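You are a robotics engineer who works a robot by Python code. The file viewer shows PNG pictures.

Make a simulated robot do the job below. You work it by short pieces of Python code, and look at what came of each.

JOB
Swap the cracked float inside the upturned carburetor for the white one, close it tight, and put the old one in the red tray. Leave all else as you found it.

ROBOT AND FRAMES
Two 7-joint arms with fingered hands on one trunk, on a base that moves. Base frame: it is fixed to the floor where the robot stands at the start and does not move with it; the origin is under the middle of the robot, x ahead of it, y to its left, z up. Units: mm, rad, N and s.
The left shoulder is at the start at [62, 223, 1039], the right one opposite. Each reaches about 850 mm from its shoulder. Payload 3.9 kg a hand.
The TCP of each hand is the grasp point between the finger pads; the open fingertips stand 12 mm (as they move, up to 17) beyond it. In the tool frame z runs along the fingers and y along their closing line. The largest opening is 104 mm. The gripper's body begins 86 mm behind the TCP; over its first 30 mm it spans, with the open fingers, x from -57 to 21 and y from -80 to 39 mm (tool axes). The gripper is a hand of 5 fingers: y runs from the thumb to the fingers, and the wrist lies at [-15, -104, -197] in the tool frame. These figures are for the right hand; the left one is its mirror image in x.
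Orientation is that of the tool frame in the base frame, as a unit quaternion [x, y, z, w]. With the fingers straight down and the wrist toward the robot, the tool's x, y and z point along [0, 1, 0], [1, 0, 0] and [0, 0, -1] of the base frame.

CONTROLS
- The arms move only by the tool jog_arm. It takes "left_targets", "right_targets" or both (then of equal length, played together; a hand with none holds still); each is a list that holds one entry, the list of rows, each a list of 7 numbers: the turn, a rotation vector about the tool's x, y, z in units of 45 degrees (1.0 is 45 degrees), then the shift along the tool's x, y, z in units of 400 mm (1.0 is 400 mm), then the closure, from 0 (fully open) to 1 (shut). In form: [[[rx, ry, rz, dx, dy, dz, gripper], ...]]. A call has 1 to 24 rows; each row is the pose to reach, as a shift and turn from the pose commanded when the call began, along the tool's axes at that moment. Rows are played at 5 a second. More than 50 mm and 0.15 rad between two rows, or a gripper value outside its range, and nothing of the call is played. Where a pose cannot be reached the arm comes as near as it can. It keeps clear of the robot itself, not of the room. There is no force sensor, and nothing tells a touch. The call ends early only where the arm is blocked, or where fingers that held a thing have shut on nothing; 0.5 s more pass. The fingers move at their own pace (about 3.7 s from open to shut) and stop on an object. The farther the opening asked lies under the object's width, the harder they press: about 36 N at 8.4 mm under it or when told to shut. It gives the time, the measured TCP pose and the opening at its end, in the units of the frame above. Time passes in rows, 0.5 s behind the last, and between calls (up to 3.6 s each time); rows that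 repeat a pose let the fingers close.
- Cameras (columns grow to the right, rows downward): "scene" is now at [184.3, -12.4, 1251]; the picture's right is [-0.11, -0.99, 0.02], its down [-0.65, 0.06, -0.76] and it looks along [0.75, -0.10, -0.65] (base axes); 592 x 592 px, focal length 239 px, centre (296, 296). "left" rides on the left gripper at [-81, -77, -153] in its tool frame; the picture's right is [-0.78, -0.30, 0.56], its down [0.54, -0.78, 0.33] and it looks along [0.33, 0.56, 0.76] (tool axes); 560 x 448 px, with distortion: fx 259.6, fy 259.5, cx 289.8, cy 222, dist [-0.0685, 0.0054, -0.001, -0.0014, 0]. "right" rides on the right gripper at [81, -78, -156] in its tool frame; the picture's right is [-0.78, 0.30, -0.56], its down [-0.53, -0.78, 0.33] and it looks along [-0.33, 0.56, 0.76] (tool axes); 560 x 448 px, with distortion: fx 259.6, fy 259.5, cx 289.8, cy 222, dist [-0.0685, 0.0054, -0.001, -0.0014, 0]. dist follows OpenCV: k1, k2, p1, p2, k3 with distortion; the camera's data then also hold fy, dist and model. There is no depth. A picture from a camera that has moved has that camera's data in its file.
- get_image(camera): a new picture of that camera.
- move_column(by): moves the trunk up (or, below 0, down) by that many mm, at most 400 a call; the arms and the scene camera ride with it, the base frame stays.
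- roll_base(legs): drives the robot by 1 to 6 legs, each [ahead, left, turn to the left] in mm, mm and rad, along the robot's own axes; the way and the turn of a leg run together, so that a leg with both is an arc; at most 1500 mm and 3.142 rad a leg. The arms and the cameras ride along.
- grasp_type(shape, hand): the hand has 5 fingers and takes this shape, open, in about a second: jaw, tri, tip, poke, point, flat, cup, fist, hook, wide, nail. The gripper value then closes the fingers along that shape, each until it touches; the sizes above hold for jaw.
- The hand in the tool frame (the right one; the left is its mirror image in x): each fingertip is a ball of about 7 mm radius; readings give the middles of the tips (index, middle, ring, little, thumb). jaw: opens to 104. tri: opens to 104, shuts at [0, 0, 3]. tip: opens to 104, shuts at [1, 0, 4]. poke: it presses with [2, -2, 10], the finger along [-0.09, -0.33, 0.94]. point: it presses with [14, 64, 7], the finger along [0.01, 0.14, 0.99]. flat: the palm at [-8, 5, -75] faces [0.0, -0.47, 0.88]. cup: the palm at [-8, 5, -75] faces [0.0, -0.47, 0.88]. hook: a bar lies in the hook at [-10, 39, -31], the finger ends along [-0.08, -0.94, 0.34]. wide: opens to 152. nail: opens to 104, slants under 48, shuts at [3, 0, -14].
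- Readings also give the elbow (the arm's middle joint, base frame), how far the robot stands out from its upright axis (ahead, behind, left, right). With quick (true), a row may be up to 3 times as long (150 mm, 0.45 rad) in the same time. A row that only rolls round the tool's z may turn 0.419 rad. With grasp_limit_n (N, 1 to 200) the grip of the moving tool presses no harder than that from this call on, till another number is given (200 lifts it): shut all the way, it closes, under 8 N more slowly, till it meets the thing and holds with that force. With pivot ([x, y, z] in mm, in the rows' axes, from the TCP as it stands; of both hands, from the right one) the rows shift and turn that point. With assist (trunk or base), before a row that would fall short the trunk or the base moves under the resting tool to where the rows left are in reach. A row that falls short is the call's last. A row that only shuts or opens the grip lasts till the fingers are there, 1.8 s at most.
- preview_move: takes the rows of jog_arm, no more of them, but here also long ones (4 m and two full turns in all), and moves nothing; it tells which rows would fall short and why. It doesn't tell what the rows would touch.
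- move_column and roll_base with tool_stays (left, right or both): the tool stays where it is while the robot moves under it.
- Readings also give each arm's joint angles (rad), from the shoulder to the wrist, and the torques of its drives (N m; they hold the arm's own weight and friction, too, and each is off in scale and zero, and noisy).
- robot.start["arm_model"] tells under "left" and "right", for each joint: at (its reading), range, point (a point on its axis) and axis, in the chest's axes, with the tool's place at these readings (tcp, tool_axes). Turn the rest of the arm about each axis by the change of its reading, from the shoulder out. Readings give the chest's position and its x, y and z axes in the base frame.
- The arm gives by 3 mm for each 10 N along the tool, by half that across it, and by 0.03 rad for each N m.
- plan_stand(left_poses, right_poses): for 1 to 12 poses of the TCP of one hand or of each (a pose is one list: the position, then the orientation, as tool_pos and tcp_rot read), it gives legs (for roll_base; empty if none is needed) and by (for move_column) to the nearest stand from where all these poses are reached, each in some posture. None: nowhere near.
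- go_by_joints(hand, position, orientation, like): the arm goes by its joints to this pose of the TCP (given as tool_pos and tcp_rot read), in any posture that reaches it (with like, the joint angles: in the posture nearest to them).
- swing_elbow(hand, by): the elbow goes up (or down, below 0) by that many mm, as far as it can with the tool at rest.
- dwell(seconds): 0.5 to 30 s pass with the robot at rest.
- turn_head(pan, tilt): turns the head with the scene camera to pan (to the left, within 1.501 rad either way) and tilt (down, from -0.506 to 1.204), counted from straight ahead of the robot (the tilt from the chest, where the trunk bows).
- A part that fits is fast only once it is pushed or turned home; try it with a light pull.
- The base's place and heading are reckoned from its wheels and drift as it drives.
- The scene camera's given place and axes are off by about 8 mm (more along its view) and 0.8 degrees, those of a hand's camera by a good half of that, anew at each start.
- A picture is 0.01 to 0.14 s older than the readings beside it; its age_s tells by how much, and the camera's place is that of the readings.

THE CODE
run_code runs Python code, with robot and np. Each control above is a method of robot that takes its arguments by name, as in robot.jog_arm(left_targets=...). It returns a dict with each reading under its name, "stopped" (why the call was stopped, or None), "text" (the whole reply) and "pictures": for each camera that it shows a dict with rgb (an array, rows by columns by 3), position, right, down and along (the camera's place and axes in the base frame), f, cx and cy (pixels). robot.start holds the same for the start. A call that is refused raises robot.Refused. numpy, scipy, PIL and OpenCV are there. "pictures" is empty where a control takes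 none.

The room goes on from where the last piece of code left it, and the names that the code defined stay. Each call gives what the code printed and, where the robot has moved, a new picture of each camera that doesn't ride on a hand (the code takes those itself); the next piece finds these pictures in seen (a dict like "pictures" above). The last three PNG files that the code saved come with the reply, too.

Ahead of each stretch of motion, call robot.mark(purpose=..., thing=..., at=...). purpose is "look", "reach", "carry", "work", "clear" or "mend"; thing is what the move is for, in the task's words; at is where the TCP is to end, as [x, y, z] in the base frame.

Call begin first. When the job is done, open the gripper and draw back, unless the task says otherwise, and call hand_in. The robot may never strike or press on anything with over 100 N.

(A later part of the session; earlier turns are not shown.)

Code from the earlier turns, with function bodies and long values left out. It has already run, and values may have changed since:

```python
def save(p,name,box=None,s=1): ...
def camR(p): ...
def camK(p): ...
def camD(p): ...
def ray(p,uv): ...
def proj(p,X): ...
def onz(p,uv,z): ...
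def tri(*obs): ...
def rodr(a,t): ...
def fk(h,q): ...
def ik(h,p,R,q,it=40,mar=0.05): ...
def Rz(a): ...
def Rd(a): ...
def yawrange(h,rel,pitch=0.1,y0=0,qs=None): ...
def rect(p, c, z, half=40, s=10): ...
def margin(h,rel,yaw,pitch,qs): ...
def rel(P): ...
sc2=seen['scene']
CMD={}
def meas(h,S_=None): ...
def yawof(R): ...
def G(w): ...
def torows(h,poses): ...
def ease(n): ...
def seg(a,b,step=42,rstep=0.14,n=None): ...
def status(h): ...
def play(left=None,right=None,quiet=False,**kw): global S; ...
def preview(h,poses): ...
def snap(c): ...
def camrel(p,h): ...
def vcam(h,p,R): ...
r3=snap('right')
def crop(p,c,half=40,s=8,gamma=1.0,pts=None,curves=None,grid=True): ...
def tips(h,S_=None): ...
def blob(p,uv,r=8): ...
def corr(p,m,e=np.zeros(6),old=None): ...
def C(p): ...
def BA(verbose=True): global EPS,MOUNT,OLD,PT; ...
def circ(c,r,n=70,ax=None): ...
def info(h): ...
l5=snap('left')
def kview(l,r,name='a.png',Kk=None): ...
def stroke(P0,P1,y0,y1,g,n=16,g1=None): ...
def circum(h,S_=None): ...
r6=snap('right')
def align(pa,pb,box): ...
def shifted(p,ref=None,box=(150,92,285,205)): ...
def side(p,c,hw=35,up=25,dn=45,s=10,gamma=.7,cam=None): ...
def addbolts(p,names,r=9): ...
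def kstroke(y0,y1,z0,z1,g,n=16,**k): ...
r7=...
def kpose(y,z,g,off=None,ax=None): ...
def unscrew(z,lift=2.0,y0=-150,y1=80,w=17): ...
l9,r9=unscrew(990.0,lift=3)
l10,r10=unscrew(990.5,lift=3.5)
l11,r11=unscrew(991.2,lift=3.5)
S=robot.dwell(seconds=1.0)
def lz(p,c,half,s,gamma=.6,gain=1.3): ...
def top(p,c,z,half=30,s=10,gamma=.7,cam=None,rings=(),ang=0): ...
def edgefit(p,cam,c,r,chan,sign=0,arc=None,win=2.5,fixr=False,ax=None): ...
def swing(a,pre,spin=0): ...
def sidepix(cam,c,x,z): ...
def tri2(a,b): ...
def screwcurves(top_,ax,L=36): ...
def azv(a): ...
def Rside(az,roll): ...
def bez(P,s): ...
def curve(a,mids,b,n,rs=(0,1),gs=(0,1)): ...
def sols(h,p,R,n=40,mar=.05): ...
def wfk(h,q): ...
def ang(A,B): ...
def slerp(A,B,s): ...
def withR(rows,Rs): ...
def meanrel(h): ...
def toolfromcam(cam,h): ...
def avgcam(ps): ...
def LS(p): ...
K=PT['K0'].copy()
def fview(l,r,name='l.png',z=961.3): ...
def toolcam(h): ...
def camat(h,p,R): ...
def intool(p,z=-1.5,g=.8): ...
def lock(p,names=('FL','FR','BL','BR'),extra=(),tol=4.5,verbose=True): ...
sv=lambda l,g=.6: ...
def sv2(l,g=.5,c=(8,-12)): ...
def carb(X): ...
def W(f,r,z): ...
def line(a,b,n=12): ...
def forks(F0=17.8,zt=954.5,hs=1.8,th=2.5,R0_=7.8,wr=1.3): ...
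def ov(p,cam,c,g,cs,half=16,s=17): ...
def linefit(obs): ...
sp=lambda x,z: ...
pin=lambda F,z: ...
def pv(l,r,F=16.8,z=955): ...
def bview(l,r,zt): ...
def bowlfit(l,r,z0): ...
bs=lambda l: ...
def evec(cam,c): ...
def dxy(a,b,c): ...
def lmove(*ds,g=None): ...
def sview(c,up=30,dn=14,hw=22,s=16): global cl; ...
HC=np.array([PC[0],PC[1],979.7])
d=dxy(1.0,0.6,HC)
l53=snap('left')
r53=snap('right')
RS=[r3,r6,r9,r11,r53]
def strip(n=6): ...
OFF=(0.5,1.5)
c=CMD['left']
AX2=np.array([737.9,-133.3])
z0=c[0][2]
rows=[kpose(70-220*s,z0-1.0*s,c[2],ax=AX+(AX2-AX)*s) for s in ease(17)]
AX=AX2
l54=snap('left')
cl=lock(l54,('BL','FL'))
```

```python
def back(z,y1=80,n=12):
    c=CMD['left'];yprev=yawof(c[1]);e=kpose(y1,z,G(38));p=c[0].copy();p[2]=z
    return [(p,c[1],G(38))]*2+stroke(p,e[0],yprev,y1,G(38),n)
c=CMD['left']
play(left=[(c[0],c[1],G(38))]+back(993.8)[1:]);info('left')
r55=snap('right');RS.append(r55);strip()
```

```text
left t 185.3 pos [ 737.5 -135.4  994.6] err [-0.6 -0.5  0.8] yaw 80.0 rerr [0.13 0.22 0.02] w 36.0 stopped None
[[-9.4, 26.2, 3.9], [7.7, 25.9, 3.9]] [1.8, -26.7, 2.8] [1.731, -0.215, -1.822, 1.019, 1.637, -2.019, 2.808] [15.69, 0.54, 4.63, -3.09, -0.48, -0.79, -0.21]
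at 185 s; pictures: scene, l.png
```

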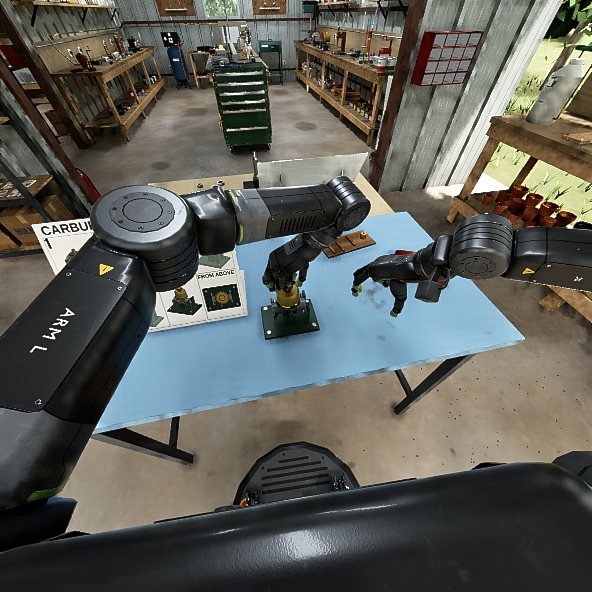

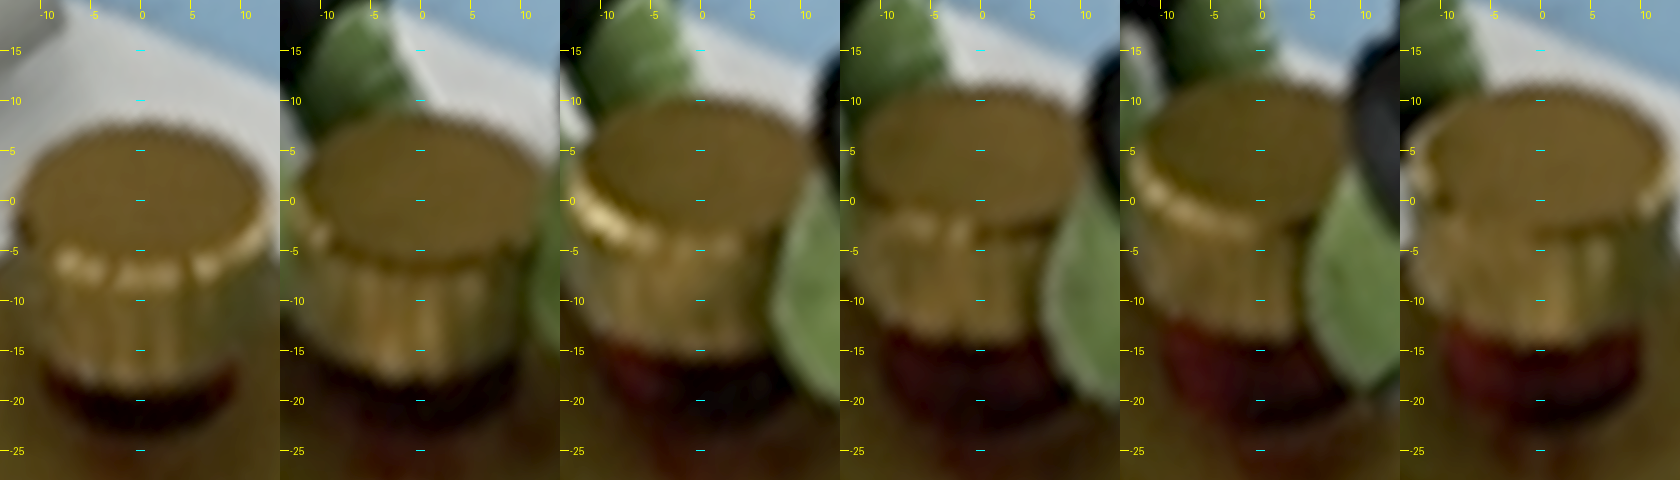

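```python
def ktop(r):
    im=side(shifted(r),K,hw=6,up=20,dn=0,s=20,gamma=1,cam=C(r3)).astype(float)[:,130:180,2].mean(1)
    lo=im[-40:].mean();k=len(im)-1-np.argmax(im[::-1]>lo+60);hi=im[max(k-45,0):k-25].mean();k=len(im)-1-np.argmax(im[::-1]>(lo+hi)/2)
    return round(20-k/20,2)
print([ktop(r) for r in(r3,r6,r7,r9,r10,r11,r55)])
def screwin(z,znext,w=17,dz=1.8):
    play(left=[kpose(80,z,G(w))]*2+kstroke(80,-150,z,z-dz,G(w),15));info('left');print(circum('left'))
    c=CMD['left'];play(left=[(c[0],c[1],G(38))]+back(znext)[1:],quiet=True)
    r=snap('right');RS.append(r);print('top',ktop(r));strip()
screwin(993.8,993.2)
```

```text
[np.float64(7.85), np.float64(8.85), np.float64(9.25), np.float64(10.5), np.float64(11.1), np.float64(11.7), np.float64(11.8)]
left t 189.8 pos [ 739.1 -133.5  993. ] err [ 0.2 -1.4  1. ] yaw -150.0 rerr [-0.08  0.31 -0.  ] w 21.2 stopped None
[[-8.4, 16.5, 3.8], [9.8, 17.1, 4.3]] [0.5, -17.1, 2.3] [1.529, 0.155, -1.48, 1.04, 2.124, -1.552, -1.487] [17.91, -0.94, 5.85, -0.83, 0.52, 0.09, -0.18]
(array([1.2, 1.1]), 18.2, array([ 738.8, -135.1,  989.5]))
top 11.15
at 194 s; pictures: scene, l.png
```

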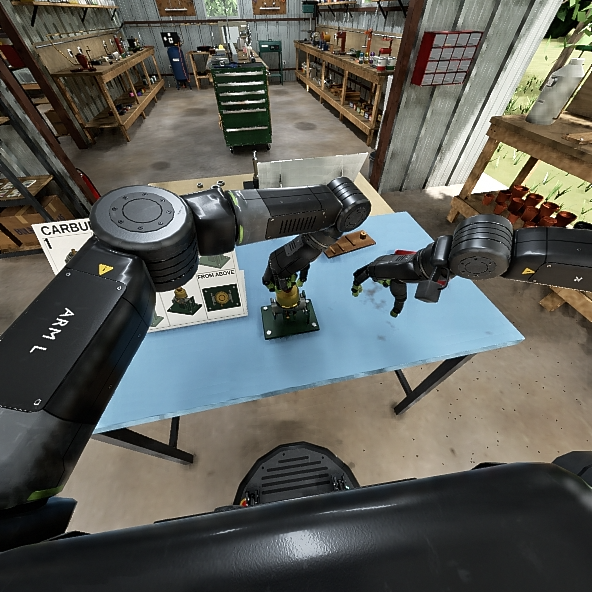

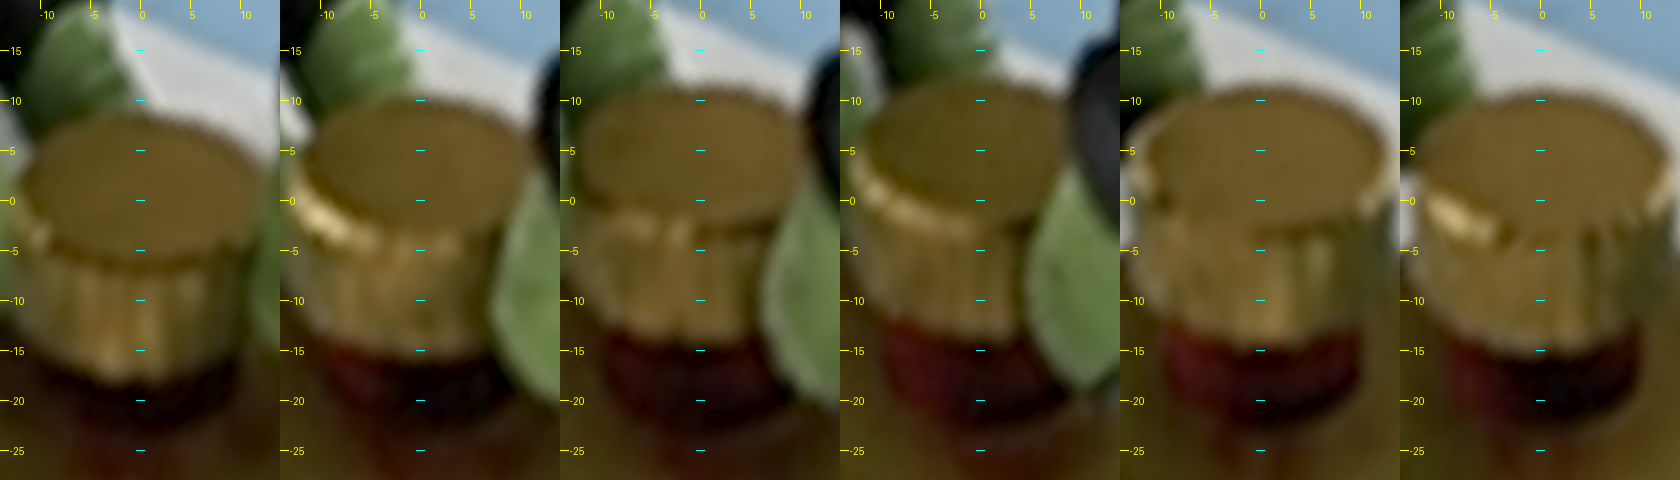

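```python
z=993.2;prev=ktop(RS[-1])
for i in range(4):
    screwin(z,z-0.65,dz=1.2);z-=0.65;k=ktop(RS[-1])
    if S['stopped'] or prev-k<0.3:break
    prev=k
```

```text
left t 198.5 pos [ 739.1 -133.7  993.5] err [ 0.2 -1.6  1.5] yaw -150.0 rerr [-0.13  0.47 -0.  ] w 21.9 stopped None
[[-9.0, 16.6, 3.0], [8.7, 16.9, 2.7]] [0.0, -15.9, 2.5] [1.531, 0.155, -1.48, 1.04, 2.128, -1.552, -1.487] [15.96, -2.36, 6.16, 0.48, 1.61, -0.95, -0.06]
(array([0.1, 1.6]), 17.5, array([ 737.7, -134.6,  990.8]))
top 10.5
left t 207.3 pos [ 736.9 -134.3  993.1] err [-2.  -2.2  1.8] yaw -150.0 rerr [-0.36  0.07 -0.  ] w 20.2 stopped None
[[-9.4, 16.8, 3.5], [8.6, 16.9, 2.8]] [1.0, -18.6, 2.9] [1.538, 0.161, -1.496, 1.052, 2.138, -1.538, -1.487] [17.4, -0.44, 5.37, -0.96, 0.57, -0.76, -0.08]
(array([-0.3,  0.2]), 18.9, array([ 736.5, -134.2,  990. ]))
top 9.85
left t 216.3 pos [ 739.3 -133.2  991.6] err [ 0.4 -1.1  0.9] yaw -150.0 rerr [-0.23  0.53 -0.  ] w 20.4 stopped None
[[-9.1, 16.7, 4.2], [8.8, 16.2, 2.8]] [0.5, -18.1, 3.0] [1.522, 0.157, -1.468, 1.047, 2.115, -1.553, -1.48] [16.96, -1.76, 6.4, 0.08, 1.34, -0.39, -0.11]
(array([-0.6,  0.3]), 18.5, array([ 738.7, -132.9,  988.3]))
top 9.3
left t 225.4 pos [ 739.  -132.4  990.9] err [ 0.1 -0.3  0.8] yaw -150.0 rerr [-0.23  0.53 -0.  ] w 19.3 stopped None
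[[-8.8, 15.6, 3.9], [10.2, 17.0, 3.6]] [1.7, -18.0, 3.0] [1.531, 0.161, -1.482, 1.051, 2.129, -1.546, -1.482] [16.93, -1.73, 5.34, 0.28, 1.01, -0.59, 0.0]
(array([1.9, 0.5]), 18.5, array([ 739.5, -134.3,  987.4]))
top 8.65
at 230 s; pictures: scene, l.png
```

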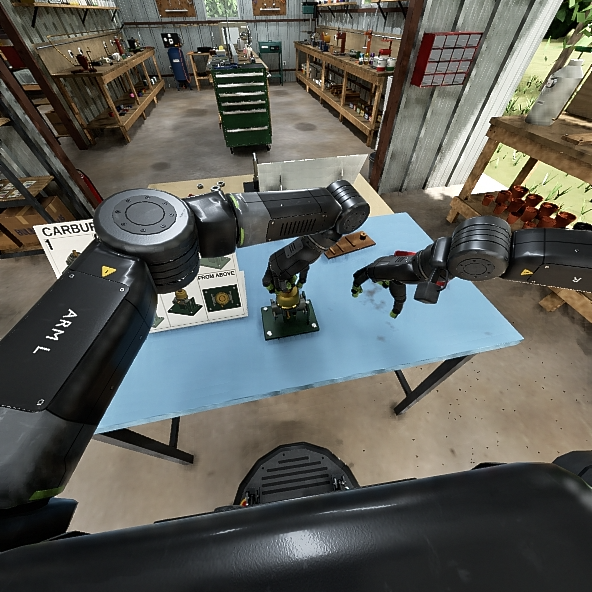

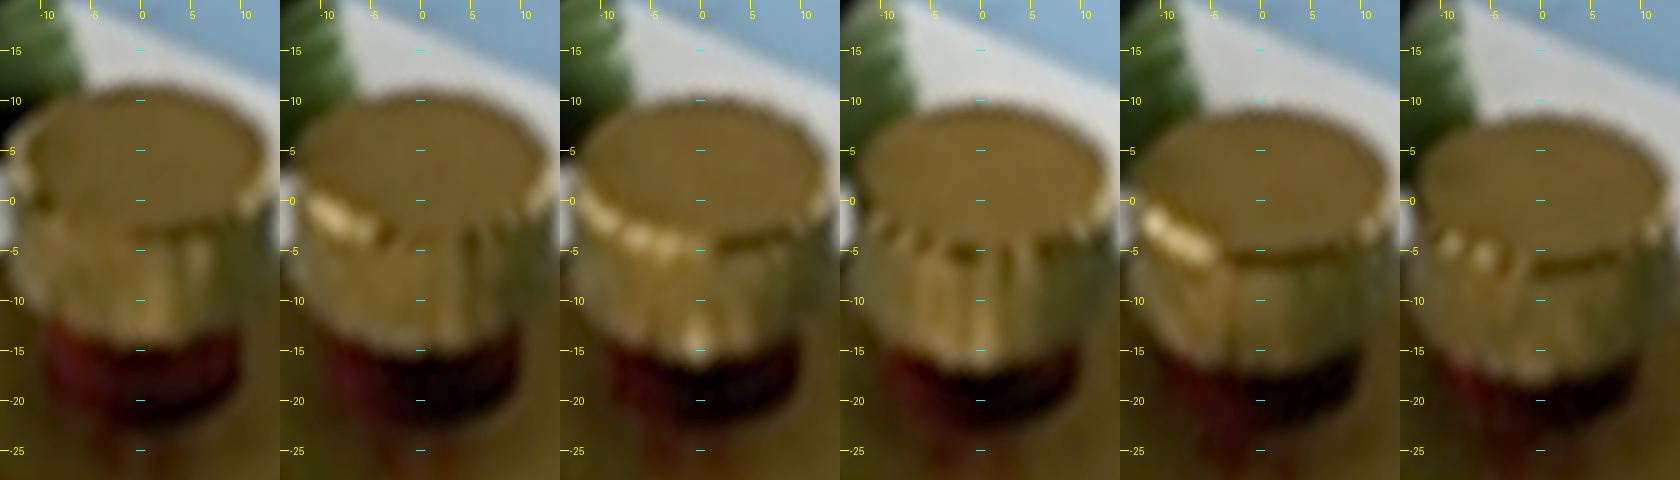

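```python
z=990.4
play(left=[kpose(80,z,G(12))]*2+kstroke(80,-150,z,z-1.0,G(12),16));info('left');print(circum('left'))
l56=snap('left');save(np.hstack([crop(l5,(305,262),36,10,.6),crop(l56,(305,262),36,10,.6)]),'l.png')
```

```text
left t 234.2 pos [ 740.7 -134.5  990.6] err [ 1.8 -2.4  1.2] yaw -149.1 rerr [-0.5  -0.64  0.92] w 17.7 stopped None
[[-9.0, 17.7, 3.7], [9.7, 11.7, 2.9]] [-10.1, -14.6, 2.0] [1.539, 0.166, -1.497, 1.059, 2.131, -1.517, -1.477] [16.21, -1.1, 4.57, 0.28, 0.87, -1.93, -0.26]
(array([-3.9,  1.4]), 17.1, array([ 737.5, -131.9,  987.7]))
at 234 s; pictures: scene, l.png
```

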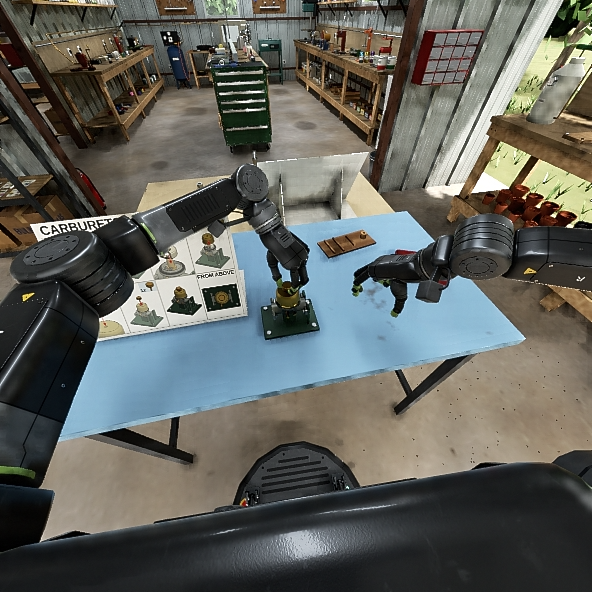

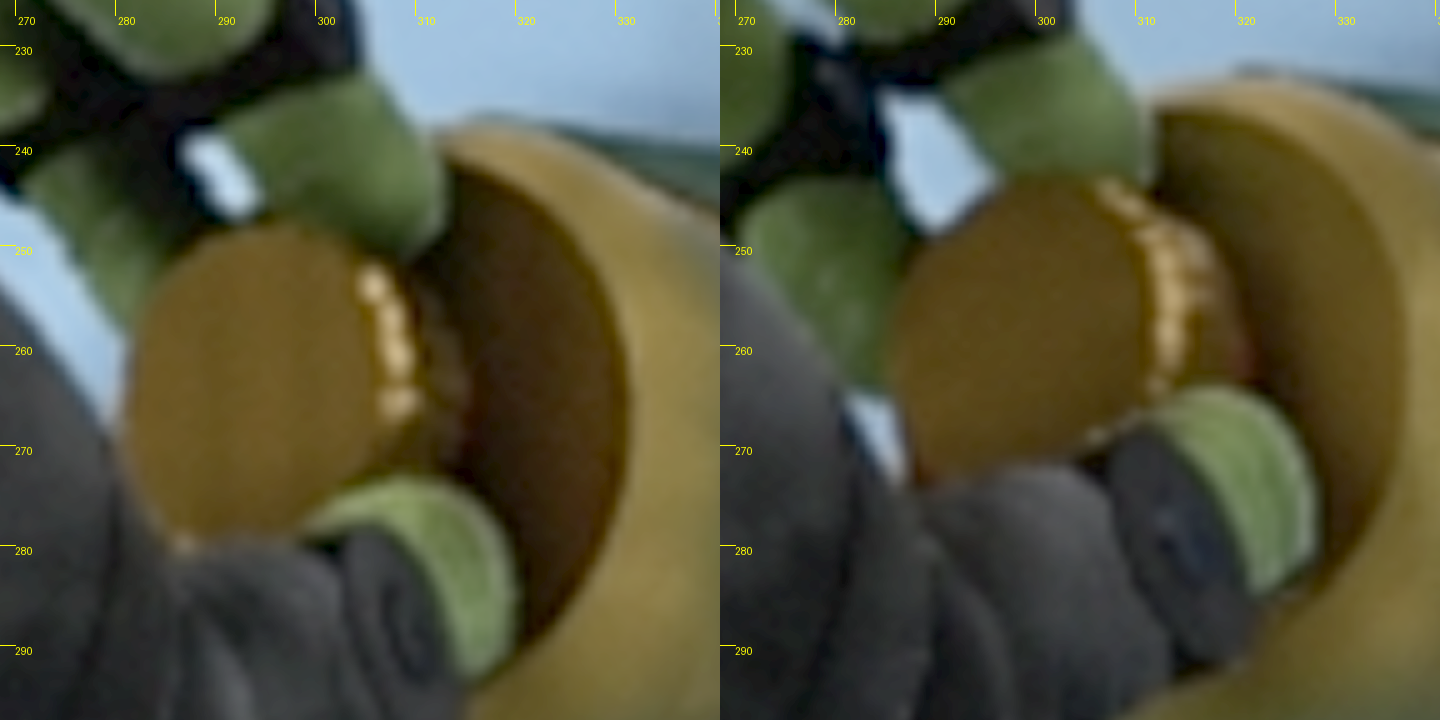

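```python
c=CMD['left'];play(left=[(c[0],c[1],G(38))]+back(990.0,-55,6)[1:]);info('left')
r57=snap('right');l57=snap('left');RS.append(r57);print(ktop(r57))
def kside(r):return side(shifted(r,r3,(214,88,272,128)),K,hw=30,up=15,dn=40,s=12,cam=C(r3))
save(np.hstack([kside(r3),kside(r57)]),'l.png')
```

```text
left t 237.2 pos [ 734.5 -133.1  992.1] err [-2.1 -0.7  2.1] yaw -55.1 rerr [-0.11 -0.03 -0.09] w 37.9 stopped None
[[-8.9, 25.6, 4.3], [10.1, 25.5, 3.6]] [0.7, -26.3, 2.1] [1.777, 0.417, -1.808, 1.84, 1.189, -0.901, 0.897] [14.99, -0.28, 6.95, -2.46, -0.66, 0.26, -0.13]
8.05
at 237 s; pictures: scene, l.png
```

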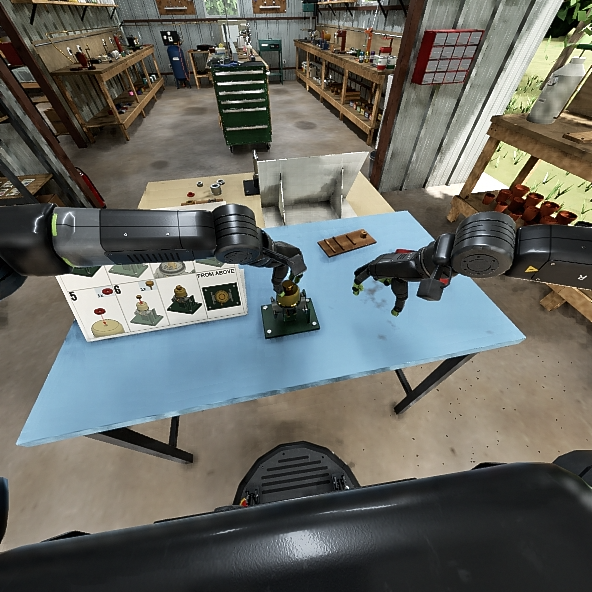

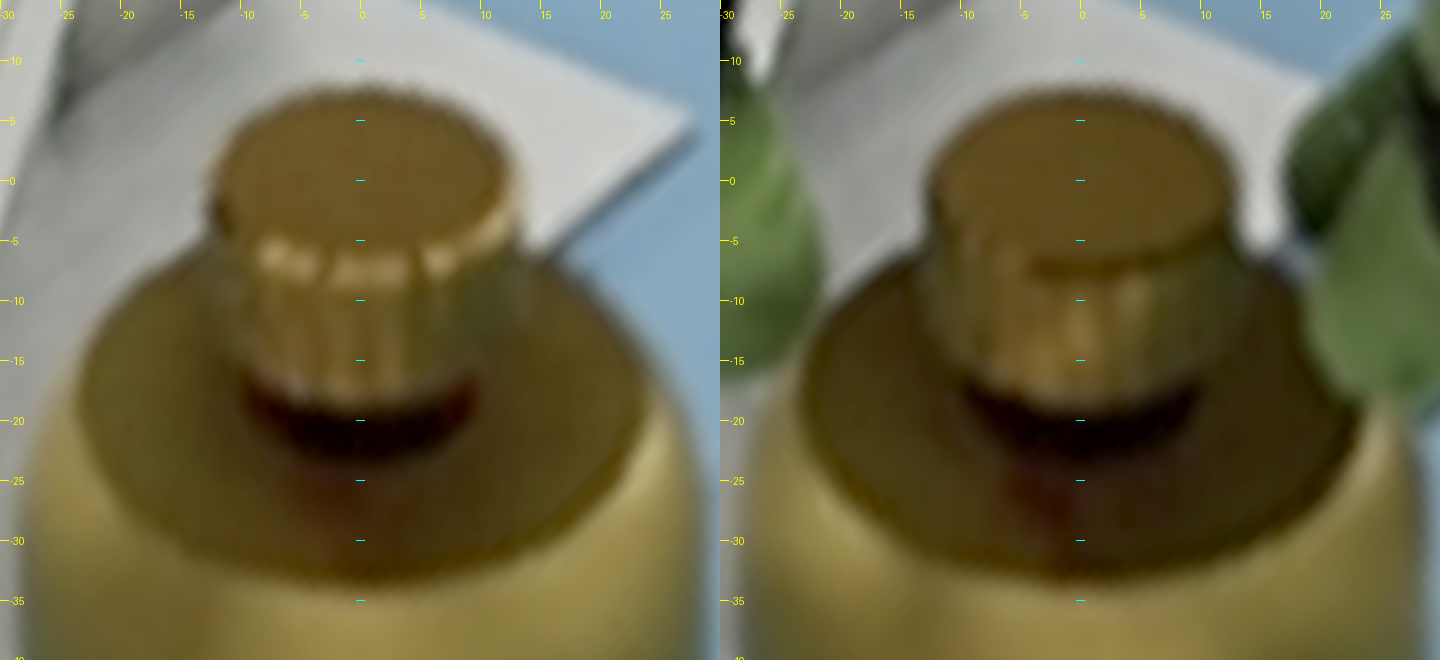

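```python
z=989.3;axf=AX+[0.7,0]
play(left=[kpose(-55,z,G(10),ax=axf)]*2+kstroke(-55,-100,z,z-0.3,G(10),6,ax=axf));info('left');print(circum('left'))
l58=snap('left');r58=snap('right');save(np.hstack([kside(r58),crop(l58,(305,262),33,10,.6)]),'l.png')
```

```text
left t 239.3 pos [ 739.7 -134.8  989.7] err [ 1.3 -3.1  0.7] yaw -99.5 rerr [-0.48 -0.19  0.48] w 17.1 stopped None
[[-4.2, 17.4, 4.0], [9.0, 12.4, 1.8]] [-13.1, -12.8, 1.1] [1.611, 0.429, -1.635, 1.557, 1.859, -0.908, -0.466] [15.43, -0.7, 7.45, 0.24, 0.97, -0.29, -0.31]
(array([-3. ,  0.6]), 16.8, array([ 736.6, -134.9,  987.4]))
at 239 s; pictures: scene, l.png
```

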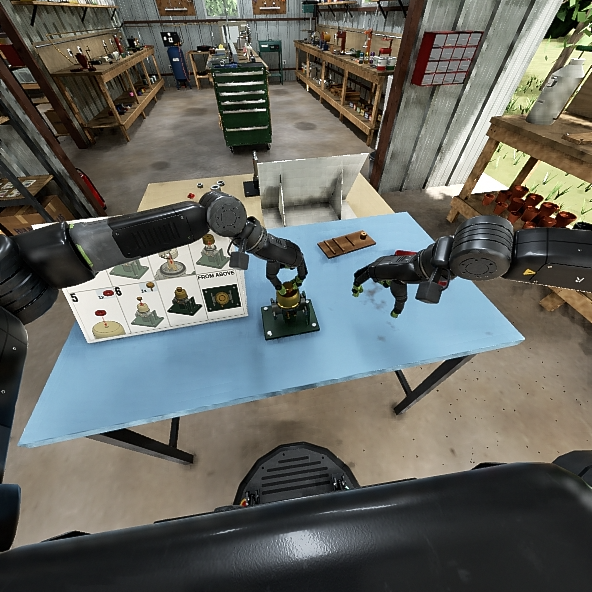

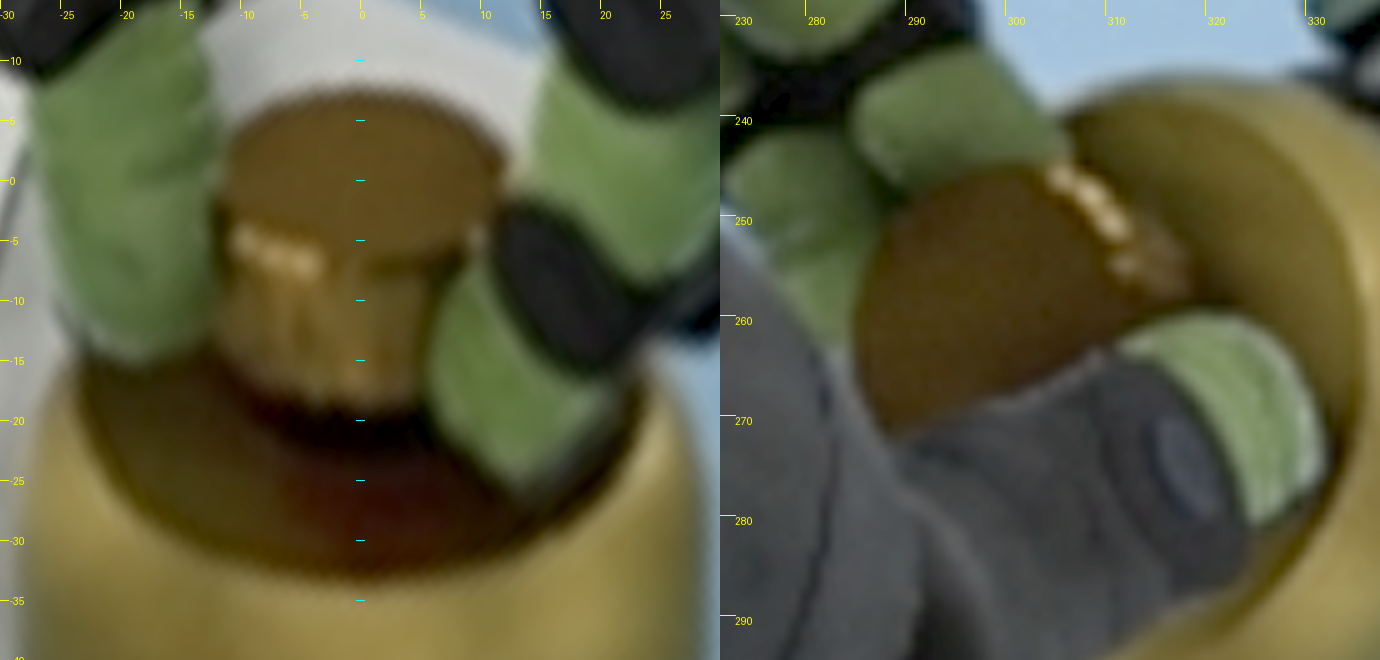

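```python
c=CMD['left'];END=np.array([630,20,1130.])
robot.mark(purpose='clear',thing='thumb screw',at=[630,20,1130])
up=(c[0]+[0,0,35],c[1],G(58))
rows=[(c[0],c[1],G(42)),(c[0]+[0,0,5],c[1],G(47)),(c[0]+[0,0,17],c[1],G(52)),up]+curve(up,[up[0]+[-10,10,60]],(END,Rd(-75),0.),8)
r=preview('left',rows)
if 'every row' in r['text']:
    play(left=rows)
    r59=snap('right');l59=snap('left');s59=snap('scene');print(ktop(r59))
    f=lambda r:side(shifted(r,r3,(214,88,272,128)),K,hw=38,up=15,dn=85,s=8,cam=C(r3))
    save(np.hstack([f(r3),f(r59)]),'l.png')
    save(np.vstack([sc2['rgb'][195:360,180:480],s59['rgb'][195:360,180:480]]),'a.png',s=3.5)
```

```text
every row is in reach
left fingertips at the last pose, as now bent (base frame): [[629.0, 2.0, 1127.0], [641.0, 9.0, 1129.0], [651.0, 32.0, 1196.0], [663.0, 35.0, 1201.0], [613.0, 29.0, 1129.0]]
left t 244.0 pos [ 627.4   20.5 1126.6] err [-2.6  0.5 -3.4] yaw -75.3 rerr [ 0.24 -0.08 -0.3 ] w 102.1 stopped None
8.05
at 244 s; pictures: scene, l.png, a.png
```

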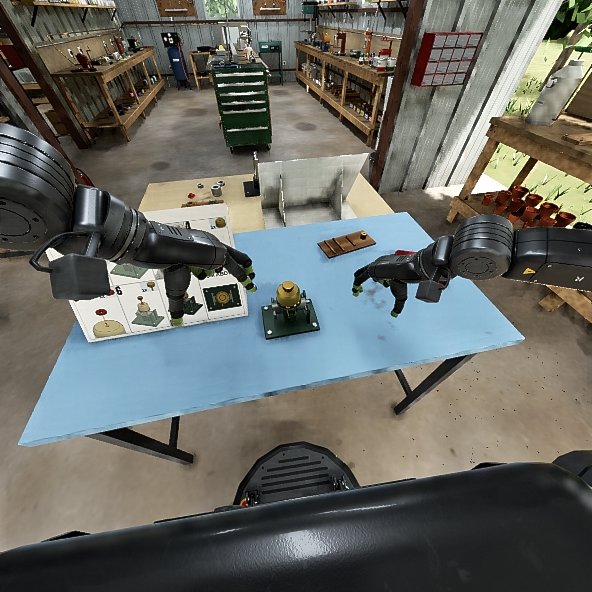

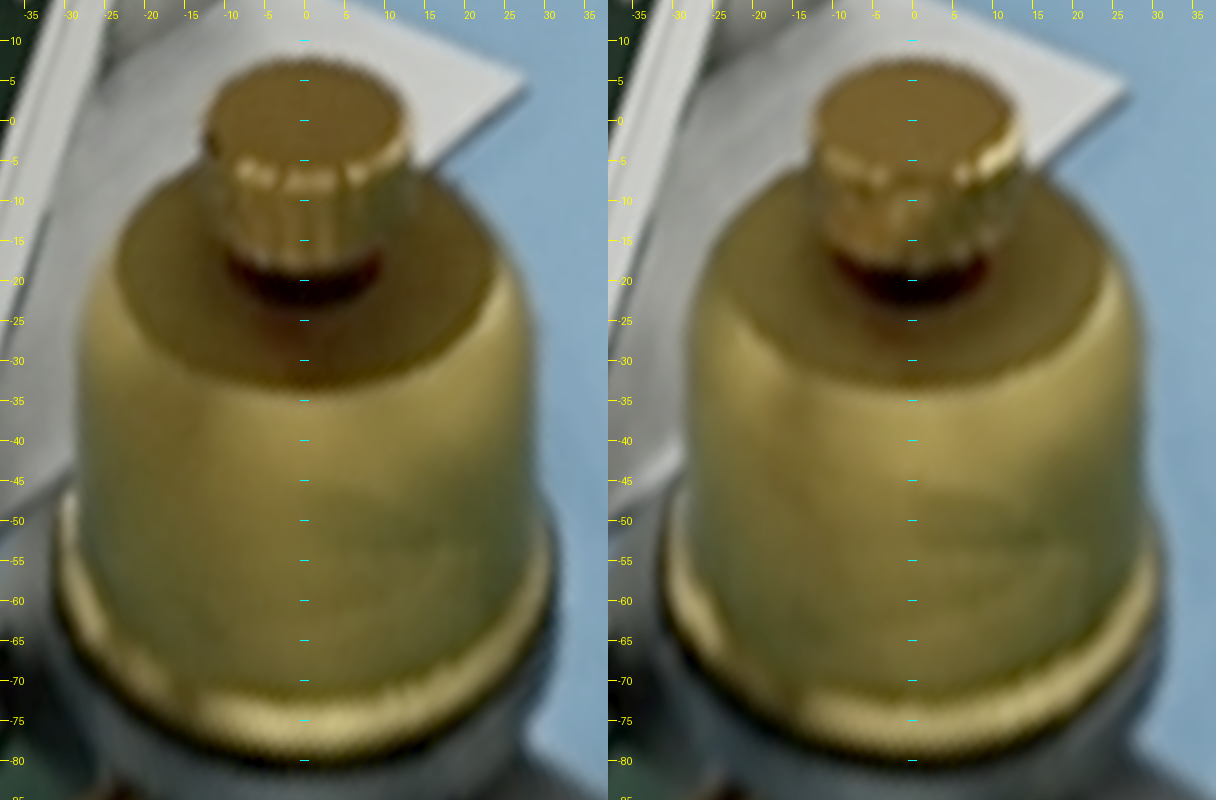

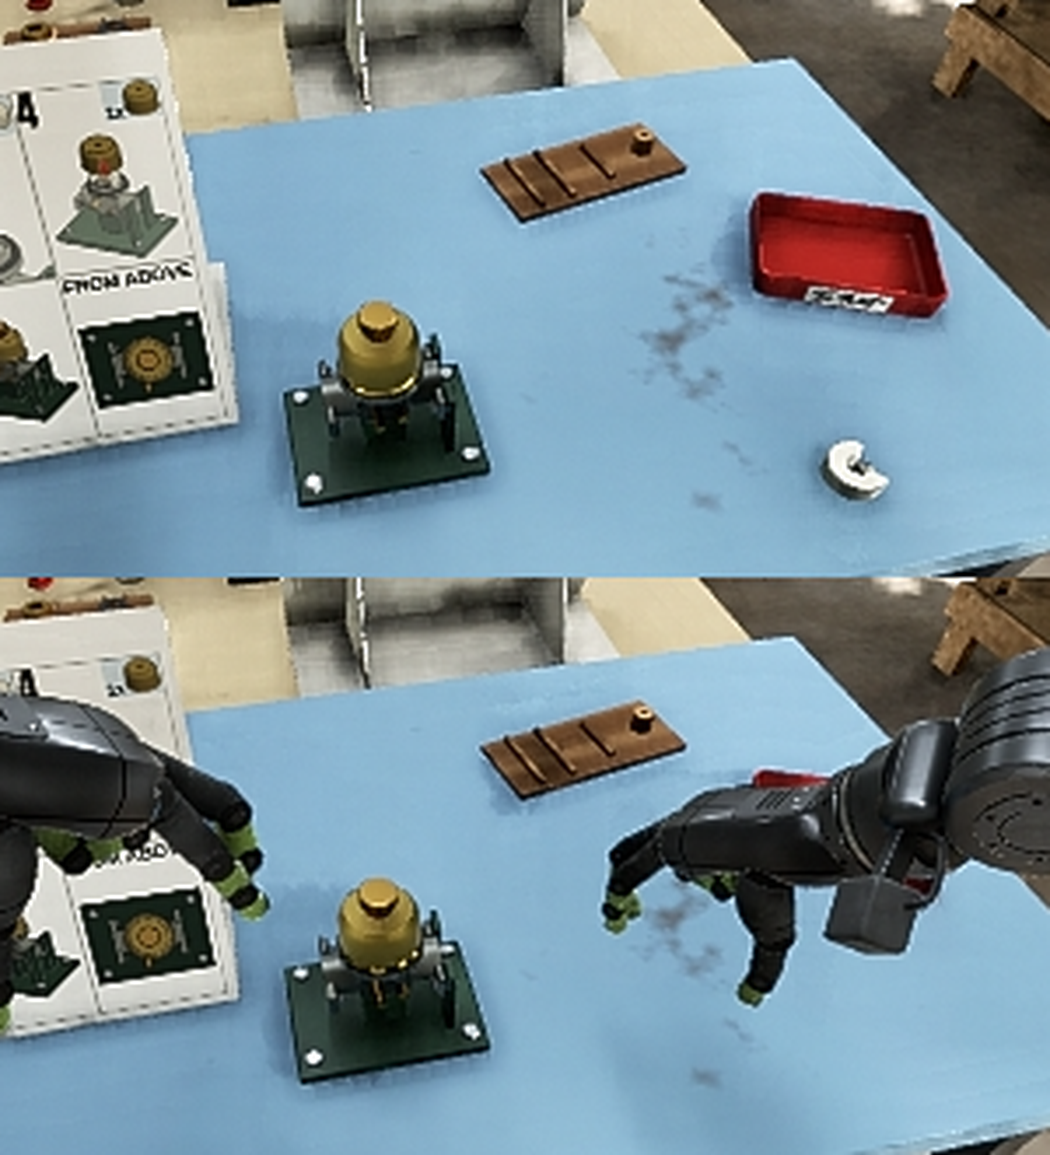

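```python
save(np.hstack([r3['rgb'],r59['rgb']]),'a.png',s=1.5)
```

```text
at 244 s; pictures: a.png
```

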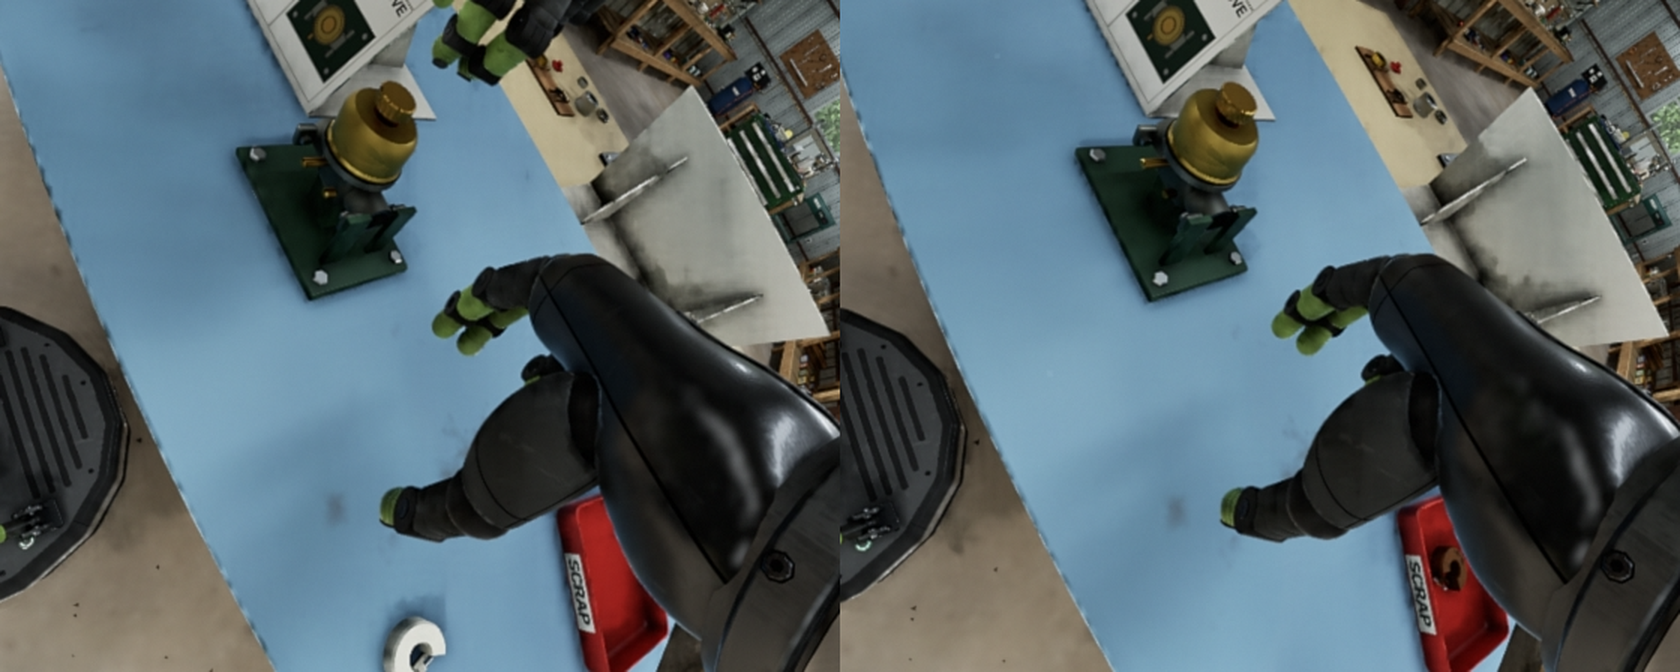

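Request:
hand_in()

```text
Handed in.
```

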